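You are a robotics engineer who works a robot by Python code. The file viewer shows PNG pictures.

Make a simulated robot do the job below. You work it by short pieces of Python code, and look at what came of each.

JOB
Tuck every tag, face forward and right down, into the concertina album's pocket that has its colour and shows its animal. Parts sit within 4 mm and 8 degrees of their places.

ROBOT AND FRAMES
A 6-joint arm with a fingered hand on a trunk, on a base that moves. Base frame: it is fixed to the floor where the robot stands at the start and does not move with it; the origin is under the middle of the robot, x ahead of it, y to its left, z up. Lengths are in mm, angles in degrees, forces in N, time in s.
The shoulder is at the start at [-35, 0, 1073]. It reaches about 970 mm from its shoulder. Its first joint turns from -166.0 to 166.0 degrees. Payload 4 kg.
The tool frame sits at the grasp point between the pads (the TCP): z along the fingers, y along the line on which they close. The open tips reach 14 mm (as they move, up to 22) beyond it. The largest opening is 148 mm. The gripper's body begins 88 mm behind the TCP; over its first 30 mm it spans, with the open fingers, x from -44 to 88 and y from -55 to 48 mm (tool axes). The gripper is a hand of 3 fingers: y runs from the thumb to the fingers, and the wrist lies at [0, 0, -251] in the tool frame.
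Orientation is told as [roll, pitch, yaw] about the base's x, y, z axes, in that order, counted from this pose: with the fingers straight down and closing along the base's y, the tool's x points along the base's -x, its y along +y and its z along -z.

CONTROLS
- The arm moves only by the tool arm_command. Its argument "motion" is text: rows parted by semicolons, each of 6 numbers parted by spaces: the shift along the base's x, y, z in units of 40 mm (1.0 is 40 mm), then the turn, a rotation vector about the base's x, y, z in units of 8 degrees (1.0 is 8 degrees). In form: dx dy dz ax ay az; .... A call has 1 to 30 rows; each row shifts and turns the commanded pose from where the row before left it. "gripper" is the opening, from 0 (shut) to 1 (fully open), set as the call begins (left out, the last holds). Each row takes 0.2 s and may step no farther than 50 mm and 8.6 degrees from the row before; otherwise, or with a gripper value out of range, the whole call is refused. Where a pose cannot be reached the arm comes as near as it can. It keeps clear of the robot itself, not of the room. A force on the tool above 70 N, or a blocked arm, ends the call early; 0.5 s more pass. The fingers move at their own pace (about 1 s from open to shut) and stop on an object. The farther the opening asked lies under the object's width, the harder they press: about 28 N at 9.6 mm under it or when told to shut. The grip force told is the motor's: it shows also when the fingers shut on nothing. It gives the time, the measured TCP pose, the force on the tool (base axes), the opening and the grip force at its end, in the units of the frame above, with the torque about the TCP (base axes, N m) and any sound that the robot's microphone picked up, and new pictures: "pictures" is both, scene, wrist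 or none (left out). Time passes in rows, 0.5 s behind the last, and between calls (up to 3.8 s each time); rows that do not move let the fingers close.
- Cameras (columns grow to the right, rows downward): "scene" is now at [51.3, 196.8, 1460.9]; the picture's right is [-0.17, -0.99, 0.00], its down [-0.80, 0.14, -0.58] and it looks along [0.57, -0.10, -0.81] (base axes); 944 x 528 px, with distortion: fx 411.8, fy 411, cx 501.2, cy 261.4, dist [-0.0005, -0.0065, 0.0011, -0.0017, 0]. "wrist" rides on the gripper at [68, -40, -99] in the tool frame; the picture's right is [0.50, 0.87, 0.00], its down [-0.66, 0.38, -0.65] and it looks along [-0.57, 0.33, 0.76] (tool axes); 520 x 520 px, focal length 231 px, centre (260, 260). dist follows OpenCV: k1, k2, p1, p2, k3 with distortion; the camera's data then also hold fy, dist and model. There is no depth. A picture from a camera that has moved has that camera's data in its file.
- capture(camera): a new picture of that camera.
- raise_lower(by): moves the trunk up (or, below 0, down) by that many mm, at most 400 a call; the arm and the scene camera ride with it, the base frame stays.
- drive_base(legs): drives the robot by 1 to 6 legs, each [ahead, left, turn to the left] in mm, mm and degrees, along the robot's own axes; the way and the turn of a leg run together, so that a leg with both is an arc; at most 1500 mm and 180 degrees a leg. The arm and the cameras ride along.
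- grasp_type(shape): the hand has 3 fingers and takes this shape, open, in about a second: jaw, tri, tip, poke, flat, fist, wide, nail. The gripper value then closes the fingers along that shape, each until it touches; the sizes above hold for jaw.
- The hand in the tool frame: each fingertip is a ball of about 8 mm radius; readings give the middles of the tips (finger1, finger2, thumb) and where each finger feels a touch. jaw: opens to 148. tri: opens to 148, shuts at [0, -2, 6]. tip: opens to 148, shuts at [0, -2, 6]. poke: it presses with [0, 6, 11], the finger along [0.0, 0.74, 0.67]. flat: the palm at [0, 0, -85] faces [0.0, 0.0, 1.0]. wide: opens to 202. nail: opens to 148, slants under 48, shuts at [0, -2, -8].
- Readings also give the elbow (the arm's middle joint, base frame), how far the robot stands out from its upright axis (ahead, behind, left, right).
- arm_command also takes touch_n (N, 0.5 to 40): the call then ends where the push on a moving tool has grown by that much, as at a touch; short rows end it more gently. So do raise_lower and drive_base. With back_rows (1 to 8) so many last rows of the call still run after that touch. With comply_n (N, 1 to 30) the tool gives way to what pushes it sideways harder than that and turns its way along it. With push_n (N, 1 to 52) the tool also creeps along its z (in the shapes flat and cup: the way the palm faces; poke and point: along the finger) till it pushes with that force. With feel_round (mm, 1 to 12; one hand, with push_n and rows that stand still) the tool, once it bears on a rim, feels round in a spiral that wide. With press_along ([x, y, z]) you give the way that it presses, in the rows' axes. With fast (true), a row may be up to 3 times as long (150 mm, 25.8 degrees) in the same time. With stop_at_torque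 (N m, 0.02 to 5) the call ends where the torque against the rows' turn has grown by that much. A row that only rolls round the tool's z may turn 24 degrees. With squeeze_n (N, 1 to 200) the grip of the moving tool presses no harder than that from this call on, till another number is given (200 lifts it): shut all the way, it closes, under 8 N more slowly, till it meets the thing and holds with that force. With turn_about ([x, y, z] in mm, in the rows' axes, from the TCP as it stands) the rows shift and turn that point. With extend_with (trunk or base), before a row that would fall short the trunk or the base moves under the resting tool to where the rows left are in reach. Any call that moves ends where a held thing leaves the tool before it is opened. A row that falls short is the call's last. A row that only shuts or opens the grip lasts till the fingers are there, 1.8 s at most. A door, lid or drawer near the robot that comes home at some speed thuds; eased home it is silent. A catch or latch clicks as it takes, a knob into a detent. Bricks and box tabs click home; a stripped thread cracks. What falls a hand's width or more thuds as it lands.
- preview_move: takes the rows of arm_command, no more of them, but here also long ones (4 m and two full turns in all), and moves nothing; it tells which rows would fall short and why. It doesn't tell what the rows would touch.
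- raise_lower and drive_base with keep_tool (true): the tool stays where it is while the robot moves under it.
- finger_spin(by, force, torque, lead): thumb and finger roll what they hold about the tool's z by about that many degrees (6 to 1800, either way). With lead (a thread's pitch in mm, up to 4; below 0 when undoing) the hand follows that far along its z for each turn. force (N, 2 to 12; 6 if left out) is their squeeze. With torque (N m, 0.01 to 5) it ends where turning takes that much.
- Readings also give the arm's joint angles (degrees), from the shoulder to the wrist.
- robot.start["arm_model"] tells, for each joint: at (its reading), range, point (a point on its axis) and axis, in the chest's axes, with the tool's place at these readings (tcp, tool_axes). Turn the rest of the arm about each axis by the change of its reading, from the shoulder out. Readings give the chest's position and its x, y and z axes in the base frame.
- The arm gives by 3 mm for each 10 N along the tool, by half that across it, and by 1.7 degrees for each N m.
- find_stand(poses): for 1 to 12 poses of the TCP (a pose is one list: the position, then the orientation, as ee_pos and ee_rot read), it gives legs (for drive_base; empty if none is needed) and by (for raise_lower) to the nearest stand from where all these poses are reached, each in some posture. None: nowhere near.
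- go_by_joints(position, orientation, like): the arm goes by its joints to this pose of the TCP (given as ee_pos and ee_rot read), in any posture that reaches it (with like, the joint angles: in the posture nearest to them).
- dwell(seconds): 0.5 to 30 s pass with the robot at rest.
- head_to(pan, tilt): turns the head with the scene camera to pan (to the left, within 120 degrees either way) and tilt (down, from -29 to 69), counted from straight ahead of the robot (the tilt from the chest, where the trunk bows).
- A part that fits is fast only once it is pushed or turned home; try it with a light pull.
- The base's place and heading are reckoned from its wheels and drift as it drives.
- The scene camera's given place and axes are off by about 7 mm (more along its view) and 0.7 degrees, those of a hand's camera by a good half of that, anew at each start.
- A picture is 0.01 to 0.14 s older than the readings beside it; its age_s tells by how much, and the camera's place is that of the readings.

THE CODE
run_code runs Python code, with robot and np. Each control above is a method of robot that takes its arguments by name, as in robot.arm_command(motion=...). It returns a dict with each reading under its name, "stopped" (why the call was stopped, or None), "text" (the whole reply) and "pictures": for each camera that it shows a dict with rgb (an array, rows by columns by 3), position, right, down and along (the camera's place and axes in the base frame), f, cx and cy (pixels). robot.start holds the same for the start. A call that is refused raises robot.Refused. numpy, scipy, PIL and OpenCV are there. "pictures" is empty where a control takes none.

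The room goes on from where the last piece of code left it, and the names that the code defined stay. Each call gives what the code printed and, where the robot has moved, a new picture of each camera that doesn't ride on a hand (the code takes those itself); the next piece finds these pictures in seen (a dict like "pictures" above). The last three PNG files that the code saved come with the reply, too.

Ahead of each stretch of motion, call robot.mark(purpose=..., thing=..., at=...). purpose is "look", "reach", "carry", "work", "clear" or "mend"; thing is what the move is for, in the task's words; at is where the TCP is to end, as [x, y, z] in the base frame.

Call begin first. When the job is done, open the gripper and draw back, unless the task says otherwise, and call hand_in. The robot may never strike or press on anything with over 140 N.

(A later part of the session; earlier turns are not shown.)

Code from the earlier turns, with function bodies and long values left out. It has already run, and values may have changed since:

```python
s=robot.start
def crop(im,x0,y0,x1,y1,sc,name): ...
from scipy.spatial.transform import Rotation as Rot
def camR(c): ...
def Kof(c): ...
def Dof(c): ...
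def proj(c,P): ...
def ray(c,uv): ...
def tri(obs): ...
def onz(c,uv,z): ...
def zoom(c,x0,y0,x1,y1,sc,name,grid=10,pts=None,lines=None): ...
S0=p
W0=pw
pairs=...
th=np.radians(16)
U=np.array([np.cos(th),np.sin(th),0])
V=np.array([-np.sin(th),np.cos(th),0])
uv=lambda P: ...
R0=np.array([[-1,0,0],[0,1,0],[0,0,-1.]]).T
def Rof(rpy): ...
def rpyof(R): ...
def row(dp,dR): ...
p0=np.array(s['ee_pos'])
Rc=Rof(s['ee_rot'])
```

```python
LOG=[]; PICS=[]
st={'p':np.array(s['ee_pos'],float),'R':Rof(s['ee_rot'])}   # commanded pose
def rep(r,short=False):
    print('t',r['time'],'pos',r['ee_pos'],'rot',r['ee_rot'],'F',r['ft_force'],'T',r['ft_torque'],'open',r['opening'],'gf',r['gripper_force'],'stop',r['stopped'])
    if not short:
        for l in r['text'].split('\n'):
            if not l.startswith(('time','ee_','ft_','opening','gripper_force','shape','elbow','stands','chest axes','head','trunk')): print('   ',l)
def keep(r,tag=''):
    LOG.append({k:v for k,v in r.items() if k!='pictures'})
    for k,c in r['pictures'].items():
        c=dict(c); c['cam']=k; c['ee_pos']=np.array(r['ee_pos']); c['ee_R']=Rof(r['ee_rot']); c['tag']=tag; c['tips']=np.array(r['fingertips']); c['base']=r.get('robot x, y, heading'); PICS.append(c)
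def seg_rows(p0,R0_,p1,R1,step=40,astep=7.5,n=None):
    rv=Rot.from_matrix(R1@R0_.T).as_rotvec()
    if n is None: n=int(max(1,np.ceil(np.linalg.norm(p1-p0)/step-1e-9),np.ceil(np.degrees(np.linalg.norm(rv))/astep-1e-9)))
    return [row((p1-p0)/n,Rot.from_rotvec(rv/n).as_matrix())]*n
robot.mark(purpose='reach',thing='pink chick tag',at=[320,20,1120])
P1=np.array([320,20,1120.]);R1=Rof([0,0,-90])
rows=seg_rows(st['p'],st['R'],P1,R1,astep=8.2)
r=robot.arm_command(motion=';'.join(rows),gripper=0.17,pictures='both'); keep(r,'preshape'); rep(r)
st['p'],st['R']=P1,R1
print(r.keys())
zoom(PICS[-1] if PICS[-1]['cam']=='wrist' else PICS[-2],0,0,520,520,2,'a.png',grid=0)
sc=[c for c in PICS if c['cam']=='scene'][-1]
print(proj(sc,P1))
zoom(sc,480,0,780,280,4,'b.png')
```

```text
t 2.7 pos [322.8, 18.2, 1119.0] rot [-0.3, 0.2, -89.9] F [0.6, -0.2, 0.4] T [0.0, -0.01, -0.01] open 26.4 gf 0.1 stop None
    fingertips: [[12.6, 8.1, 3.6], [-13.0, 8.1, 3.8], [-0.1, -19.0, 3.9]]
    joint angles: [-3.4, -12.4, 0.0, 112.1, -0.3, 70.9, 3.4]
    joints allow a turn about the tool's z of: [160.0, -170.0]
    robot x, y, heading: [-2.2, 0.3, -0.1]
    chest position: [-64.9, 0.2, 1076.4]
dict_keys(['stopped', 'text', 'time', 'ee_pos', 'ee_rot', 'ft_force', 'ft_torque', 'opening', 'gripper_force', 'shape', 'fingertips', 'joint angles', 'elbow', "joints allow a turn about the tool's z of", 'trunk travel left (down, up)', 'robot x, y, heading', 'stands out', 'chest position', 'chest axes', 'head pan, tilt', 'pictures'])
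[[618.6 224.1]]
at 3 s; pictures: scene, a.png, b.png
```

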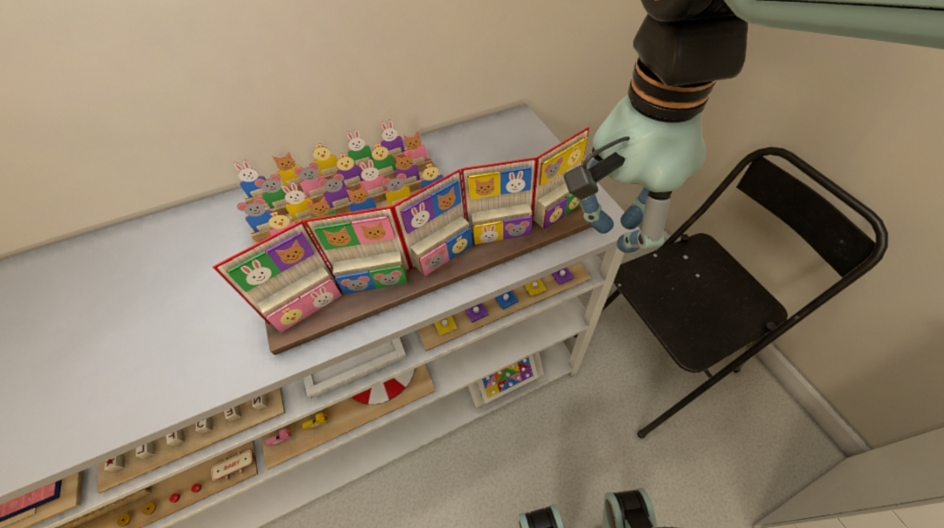

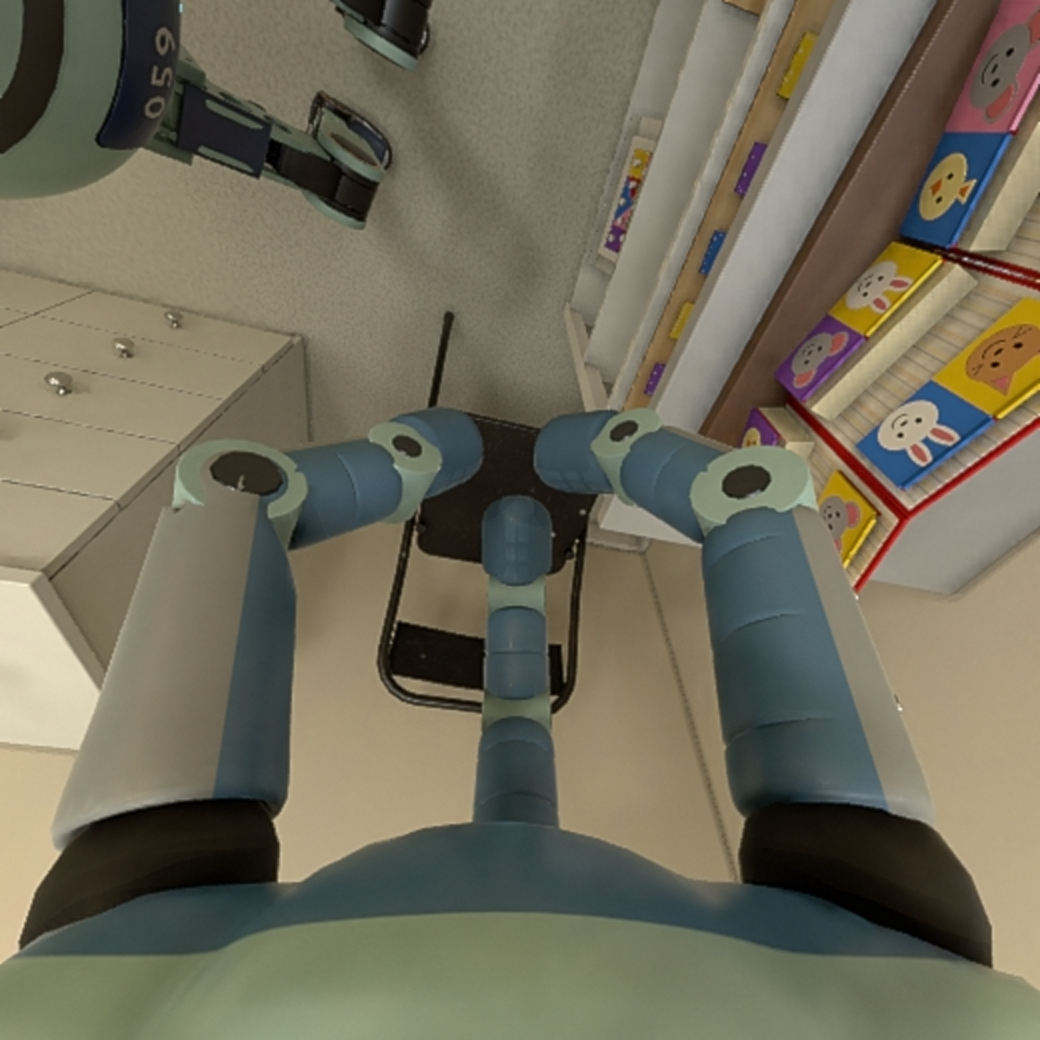

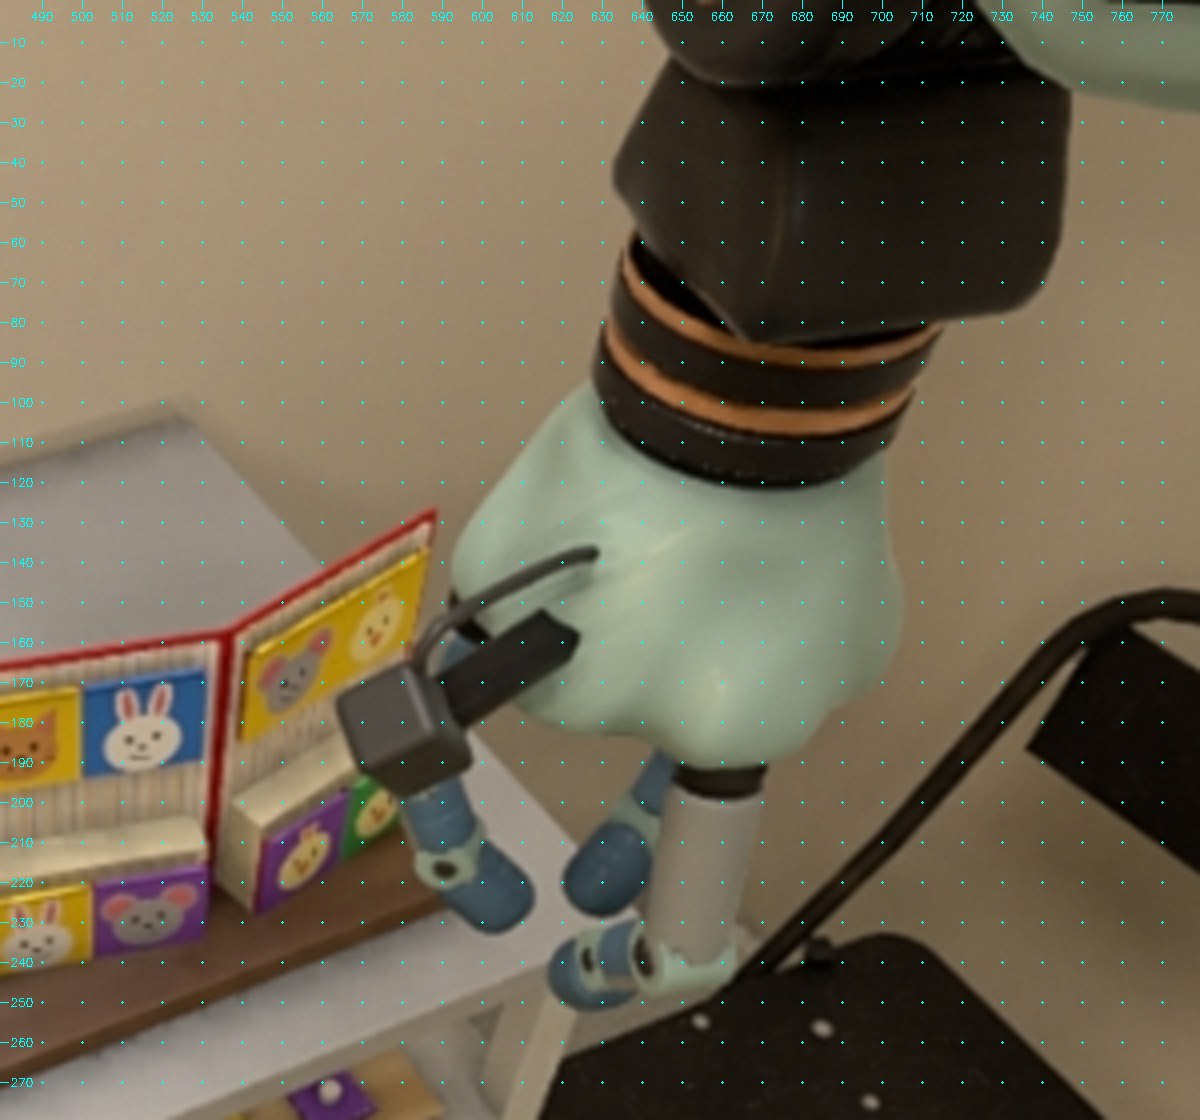

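```python
W1=[c for c in PICS if c['cam']=='wrist'][-1]; S1=[c for c in PICS if c['cam']=='scene'][-1]
def totool(c):
    d=dict(c); R=c['ee_R']; d['position']=R.T@(c['position']-c['ee_pos'])
    for k in ('right','down','along'): d[k]=R.T@c[k]
    return d
def onplane(c,uv_,p,n):
    d=ray(c,uv_); return c['position']+d*((np.array(p,float)-c['position'])@n)/(d@n)
Wt=totool(W1); St=totool(S1); print(Wt['position'],np.round(camR(Wt),3).tolist())
np.set_printoptions(precision=2)
for nm,px in [('knuckle hub',(122.5,236)),('distal hub',(202.5,221.5))]:
    for xo in (6,8,10): print(nm,xo,onplane(Wt,px,[xo,0,0],np.array([1.,0,0])))
for nm,px in [('tip end',(241,222)),('knuckle outer',(87,240)),('knuckle top',(112,219)),('base outer',(26,420)),('base inner',(144,395)),('distal outer',(195,210))]:
    print(nm,onplane(Wt,px,[0,0,0],np.array([1.,0,0])))
print('thumb knuckle',tri([(Wt,(122.5,236)),(St,(640.5,240))]))
print('thumb distal',tri([(Wt,(202.5,221.5)),(St,(626,239))]))
print('f1 distal',tri([(Wt,(311.5,215)),(St,(590.5,216.5))]))
tp=proj(Wt,W1['tips']); print(tp, proj(St,W1['tips']))
zoom(W1,70,180,430,400,4,'a.png',pts=tp)
zoom(S1,560,170,690,270,8,'b.png',pts=proj(St,W1['tips']))
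zoom(W1,0,0,260,140,5,'c.png')
for px in [(195,85),(180,113),(215,20),(205,34)]:
    for z in (100,300,450): print(px,onz(W1,px,z))
```

```text
[  68.5  -40.4 -100.2] [[0.499, 0.867, -0.003], [-0.657, 0.375, -0.654], [-0.566, 0.328, 0.756]]
knuckle hub 6 [  6.   -58.26 -35.14]
knuckle hub 8 [  8.   -57.69 -37.22]
knuckle hub 10 [ 10.   -57.12 -39.3 ]
distal hub 6 [  6.   -35.04  -6.87]
distal hub 8 [  8.   -35.21  -9.85]
distal hub 10 [ 10.   -35.38 -12.83]
tip end [  0.   -13.59  18.57]
knuckle outer [  0.   -67.86 -36.85]
knuckle top [  0.   -66.6  -22.22]
base outer [  0.   -53.42 -86.4 ]
base inner [  0.   -33.99 -78.72]
distal outer [  0.   -40.04   9.05]
thumb knuckle (array([  9.57, -56.84, -39.96]), [array([-0.2,  2.5]), array([-0.6,  0.6])])
thumb distal (array([  9.99, -35.25, -15.08]), [array([-0.7,  2.9]), array([-1.1,  0.7])])
f1 distal (array([ 34.4 ,   4.77, -10.99]), [array([-1.8,  1.9]), array([-1. ,  0.1])])
[[285.33 236.29]
 [261.74 266.13]
 [230.35 232.24]] [[605.08 220.81]
 [626.91 218.03]
 [624.3  238.05]]
(195, 85) [ 98.32 -96.52 100.  ]
(195, 85) [131.27 -63.87 300.  ]
(195, 85) [155.99 -39.37 450.  ]
(180, 113) [  76.23 -215.91  100.  ]
(180, 113) [ 113.13 -161.93  300.  ]
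(180, 113) [ 140.81 -121.44  450.  ]
(215, 20) [ 96.9  105.07 100.  ]
(215, 20) [130.11 101.72 300.  ]
(215, 20) [155.01  99.2  450.  ]
(205, 34) [ 80.06  56.22 100.  ]
(205, 34) [116.27  61.6  300.  ]
(205, 34) [143.44  65.63 450.  ]
at 3 s; pictures: a.png, b.png, c.png
```

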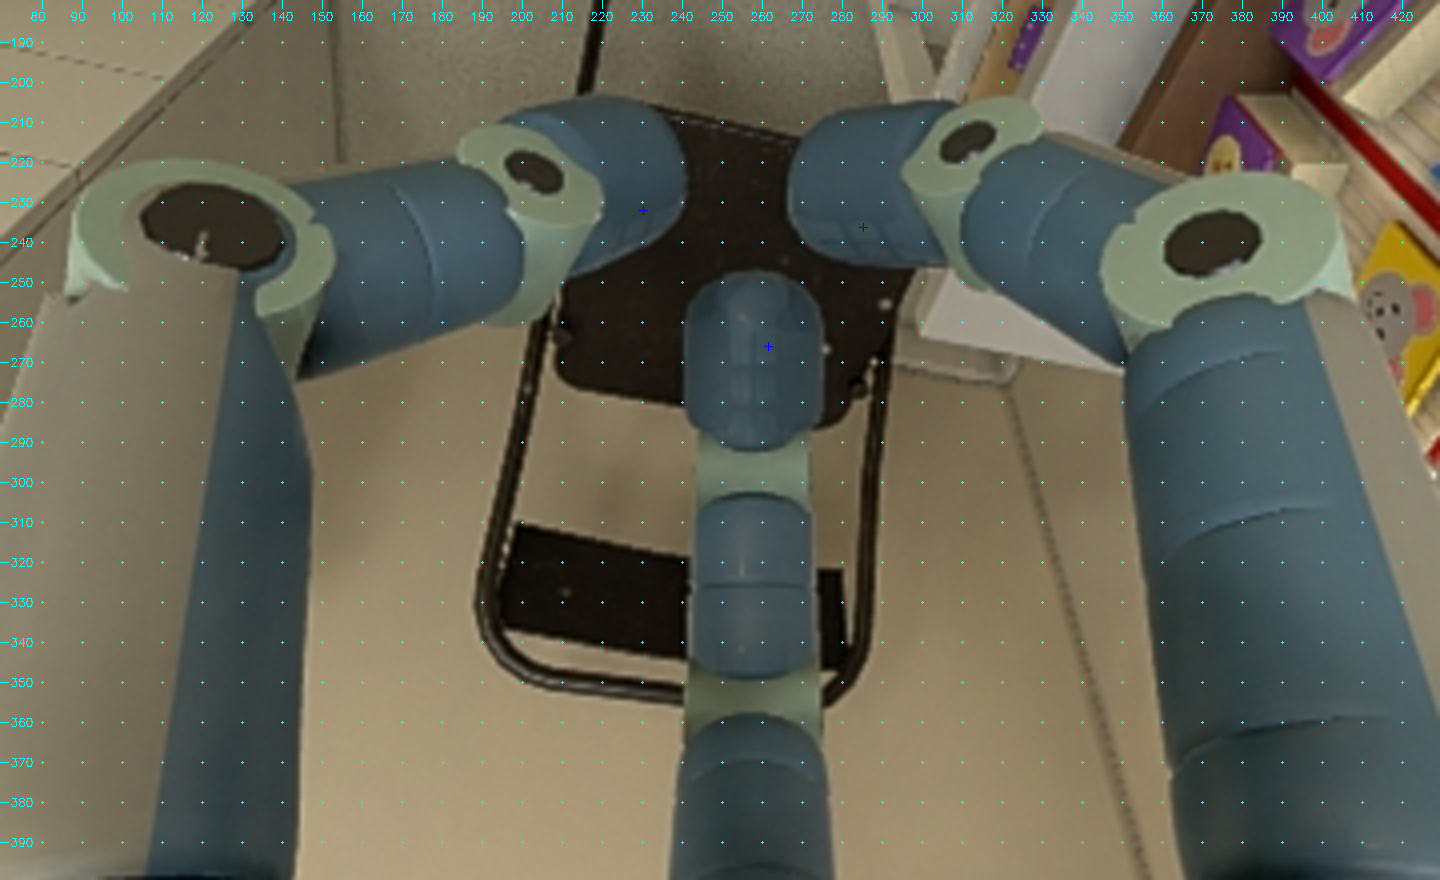

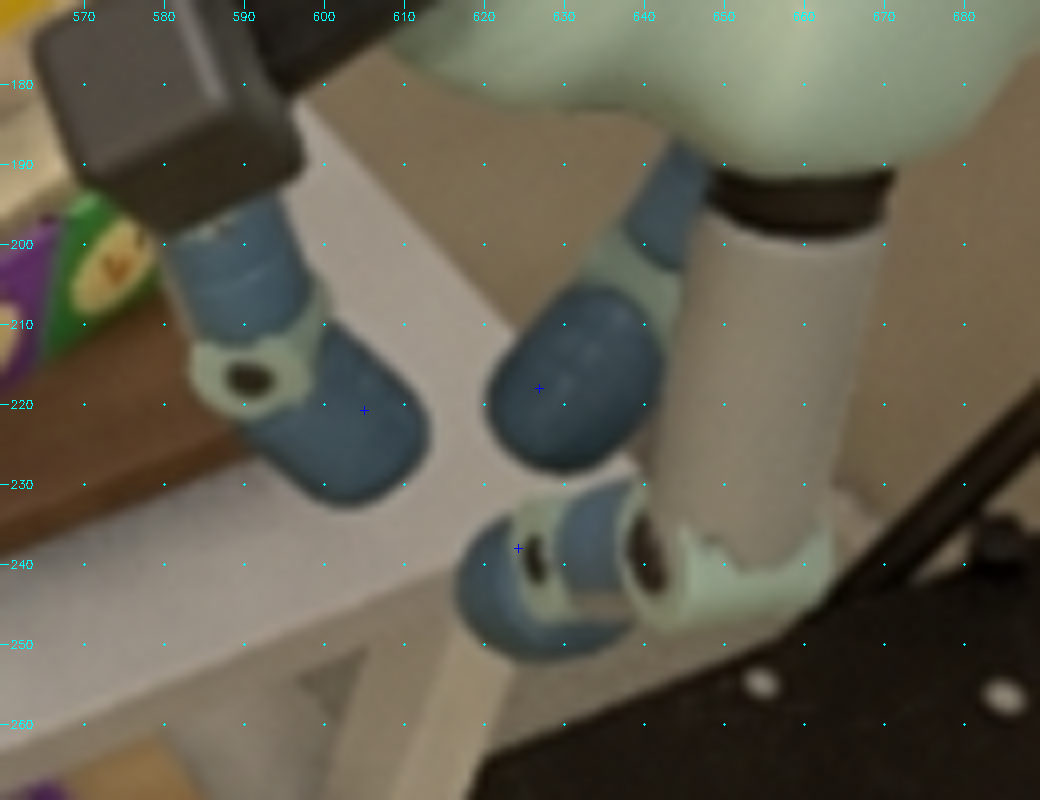

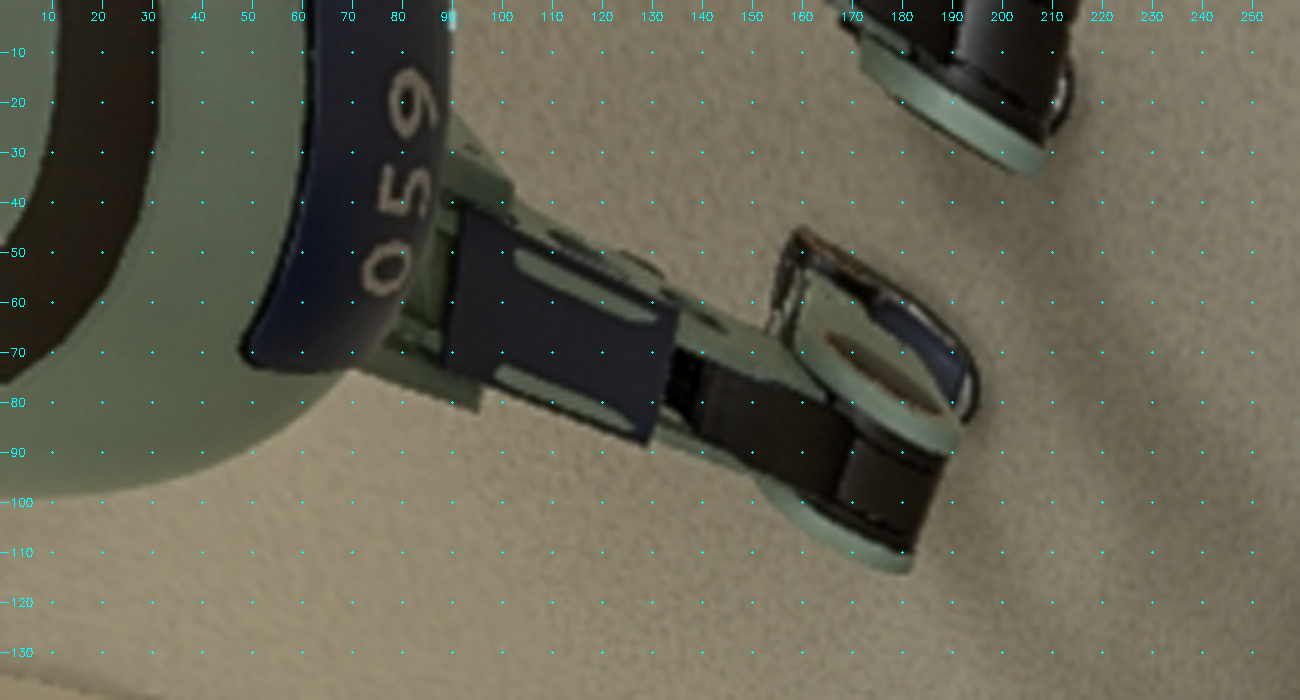

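```python
robot.mark(purpose='reach',thing='the album and the rack of tags',at=[432,366,1120])
r=robot.drive_base(legs=[[165,240,16]]); keep(r,'drive'); rep(r); print(r['stands out'],r['chest axes'])
last=r
def snap(cam,tag=''):
    q=robot.capture(camera=cam); c=dict(q['pictures'][cam]); c['cam']=cam; c['ee_pos']=np.array(last['ee_pos']); c['ee_R']=Rof(last['ee_rot']); c['tag']=tag; c['tips']=np.array(last['fingertips']); c['base']=last.get('robot x, y, heading'); PICS.append(c); return c
S2=PICS[-1]; W2=snap('wrist','drive')
zoom(W2,0,0,520,520,2.5,'a.png',grid=0)
print(totool(W2)['position'],{k:v for k,v in S2.items() if k!='rgb'})
```

```text
t 5.5 pos [432.4, 371.0, 1119.8] rot [-0.2, 0.2, -73.6] F [0.6, 0.3, -0.1] T [-0.01, 0.04, -0.03] open 26.7 gf 0.1 stop None
    fingertips: [[18.2, 9.5, 5.7], [-17.6, 10.1, 5.7], [0.5, -21.1, 6.6]]
    joint angles: [-3.4, -12.4, 0.0, 112.1, -0.4, 70.9, 3.3]
    robot x, y, heading: [124.6, 262.8, 16.3]
    chest position: [66.5, 245.2, 1078.6]
[371.0, 303.0, 345.0, 260.0] [[0.9468, 0.2744, -0.1682], [-0.2783, 0.9605, 0.0003], [0.1617, 0.0465, 0.9857]]
[ 66.92 -38.82 -99.43] {'position': array([ 122.4,  465.9, 1461. ]), 'right': array([ 0.11, -0.99, -0.  ]), 'down': array([-0.81, -0.09, -0.58]), 'along': array([ 0.58,  0.06, -0.81]), 'f': 411.8, 'cx': 501.2, 'cy': 261.4, 'fy': 411.0, 'dist': array([-0.  , -0.01,  0.  , -0.  ,  0.  ]), 'model': 'radial', 'age_s': 0.034, 'cam': 'scene', 'ee_pos': array([ 432.4,  371. , 1119.8]), 'ee_R': array([[-0.28,  0.96, -0.  ],
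       [ 0.96,  0.28,  0.  ],
       [ 0.  , -0.  , -1.  ]]), 'tag': 'drive', 'tips': array([[ 18.2,   9.5,   5.7],
       [-17.6,  10.1,   5.7],
       [  0.5, -21.1,   6.6]]), 'base': [124.6, 262.8, 16.3]}
at 6 s; pictures: scene, a.png
```

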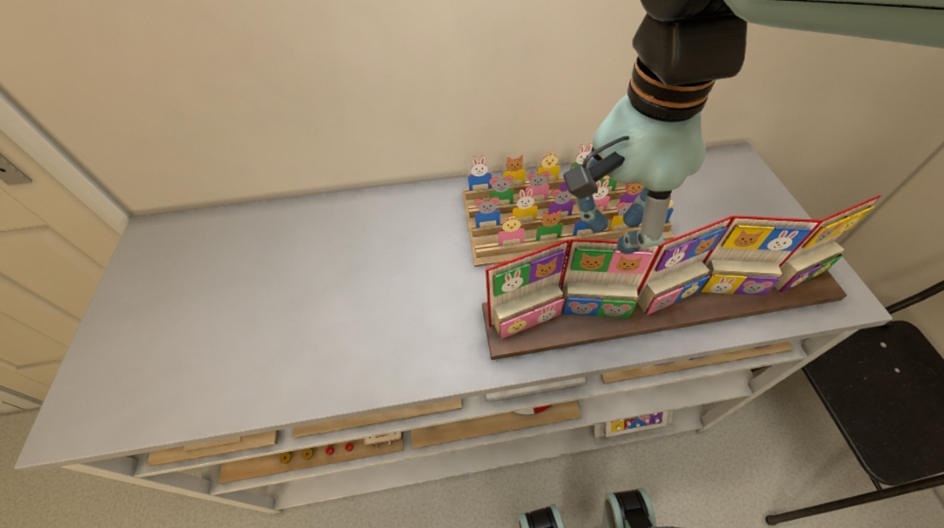

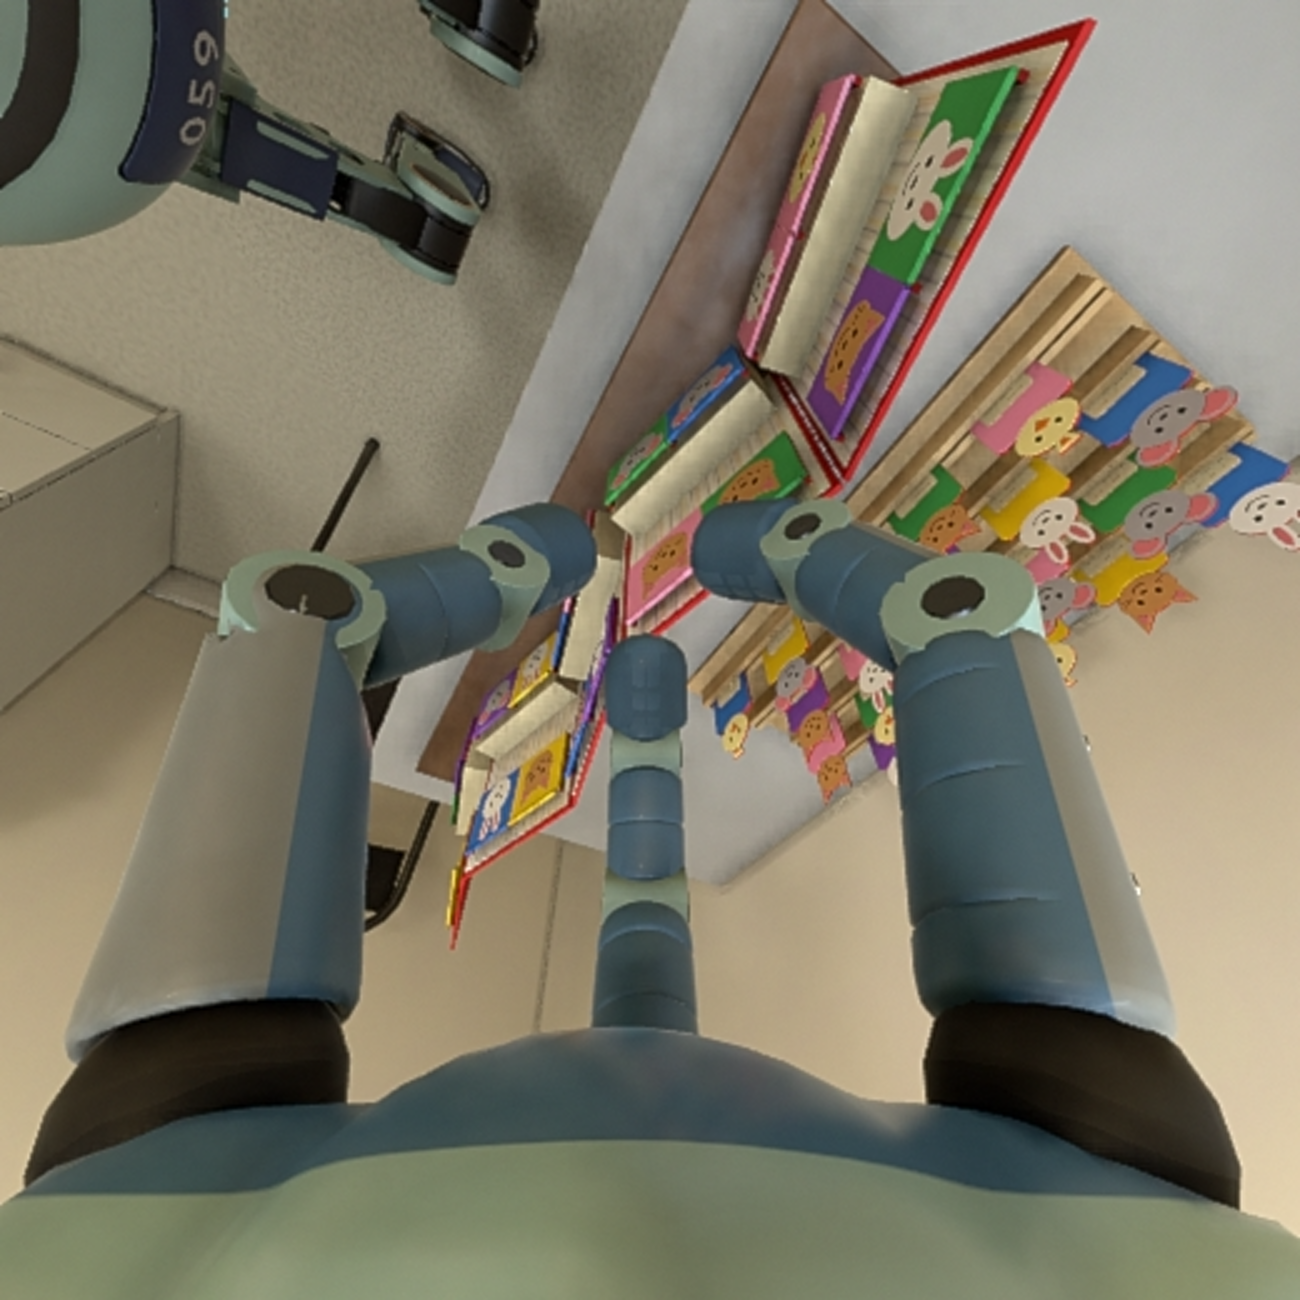

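```python
zoom(W2,300,0,445,130,9,'a.png')
zoom(W2,235,100,375,260,8,'b.png')
zoom(W2,335,90,520,260,7,'c.png')
```

```text
at 6 s; pictures: a.png, b.png, c.png
```

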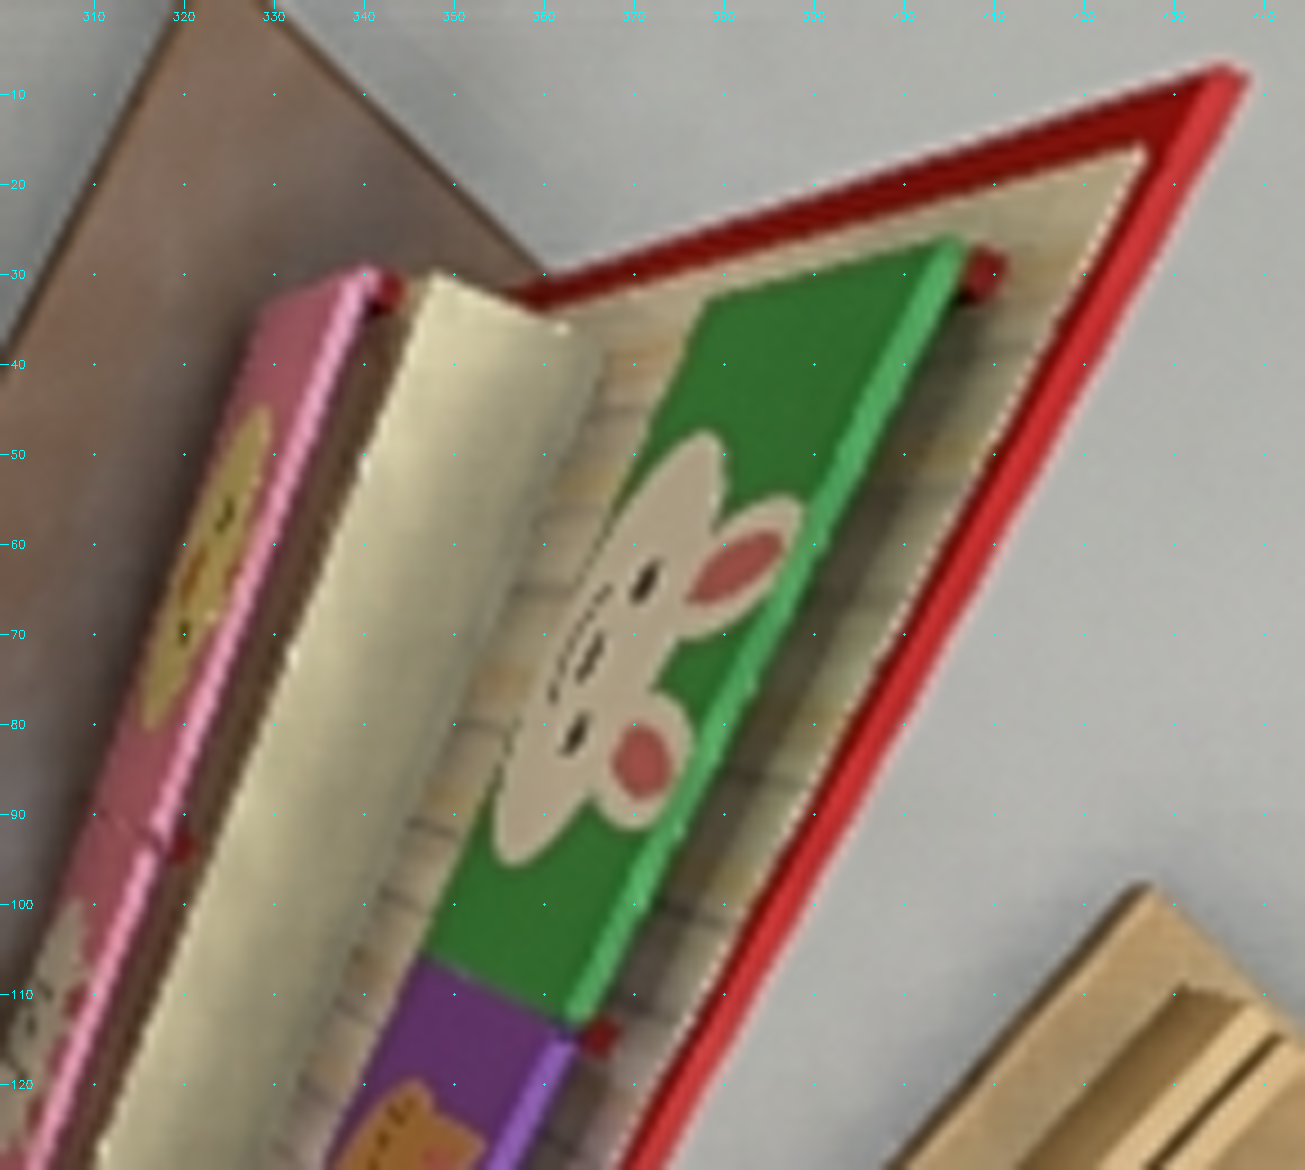

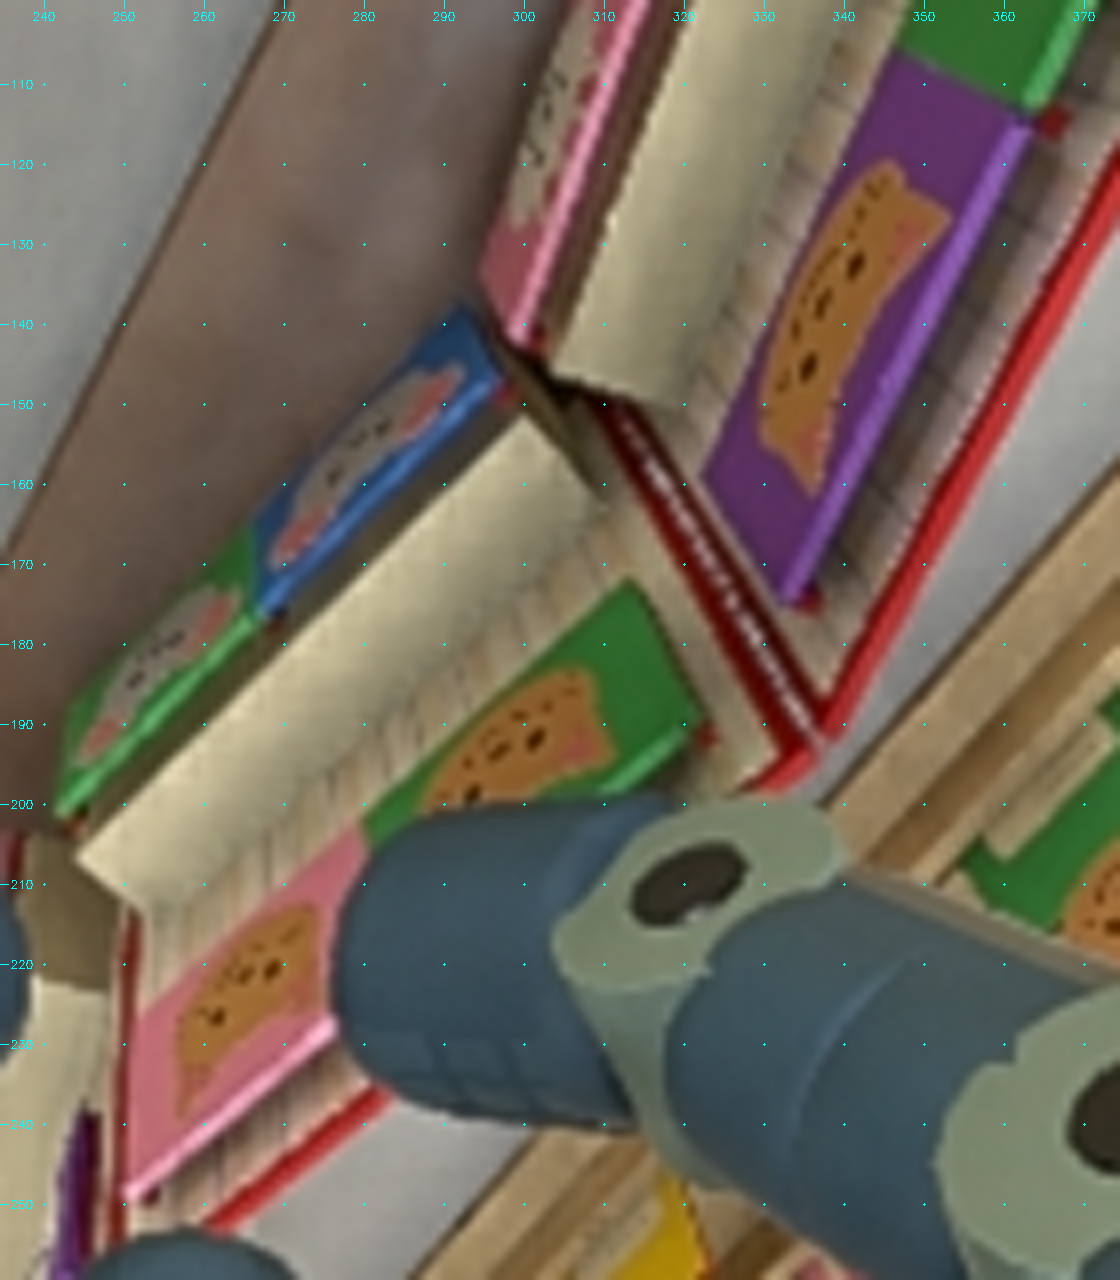

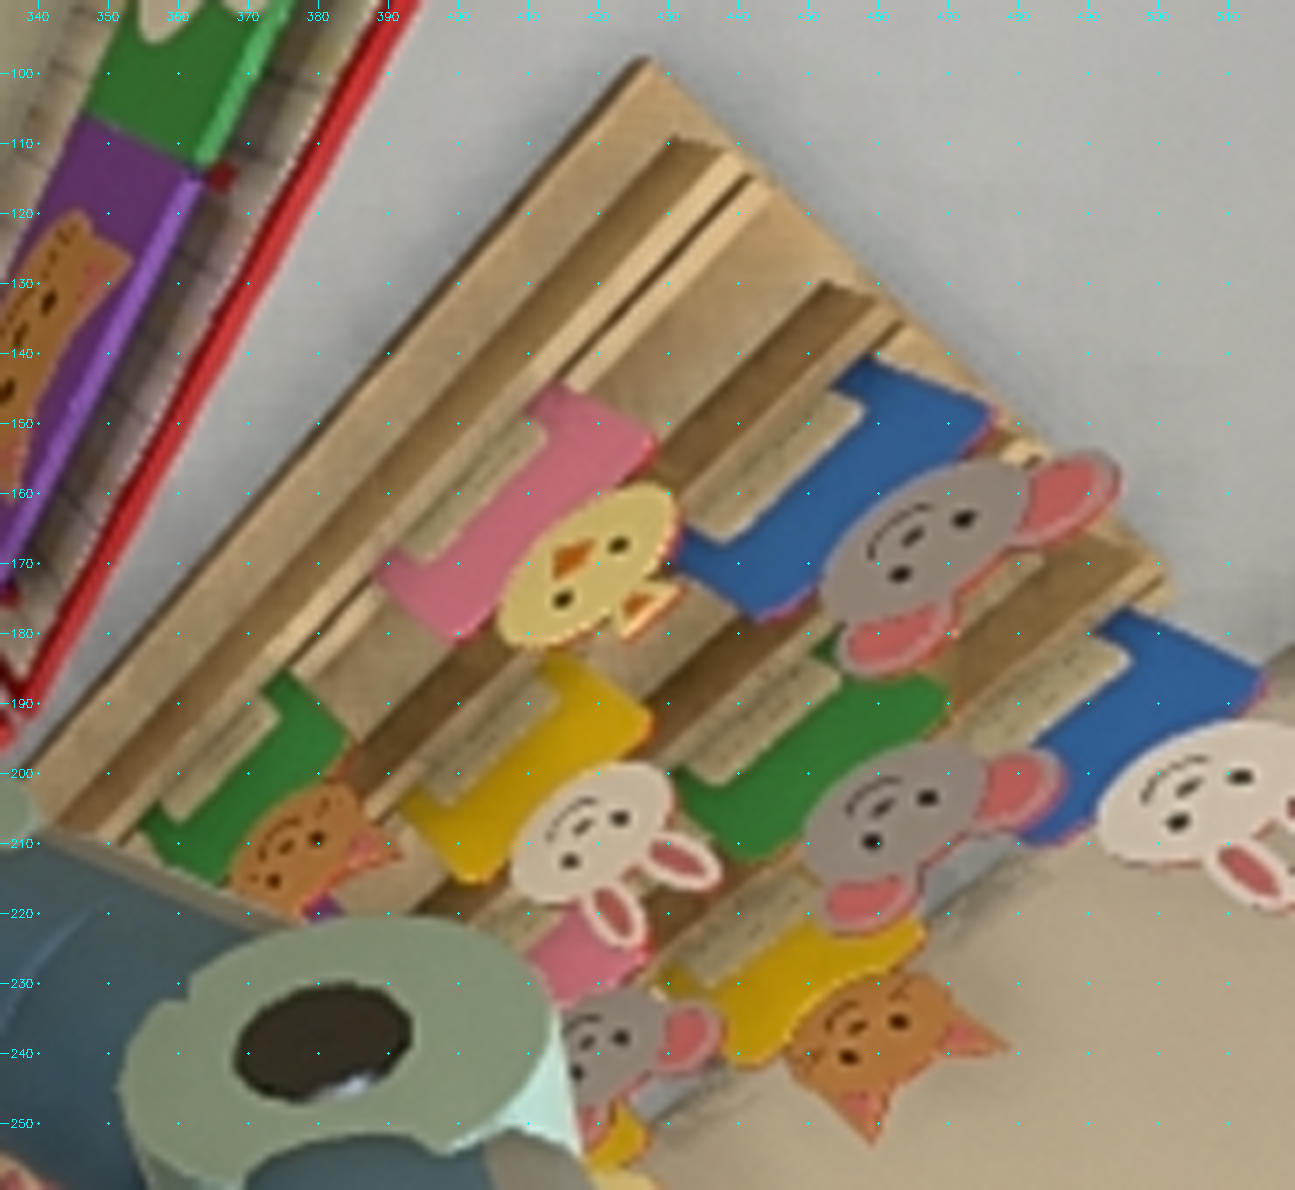

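```python
zoom(S2,475,225,695,365,6.5,'a.png')
zoom(S2,670,185,890,325,6.5,'b.png')
zoom(W1,360,0,520,305,4.5,'c.png')
```

```text
at 6 s; pictures: a.png, b.png, c.png
```

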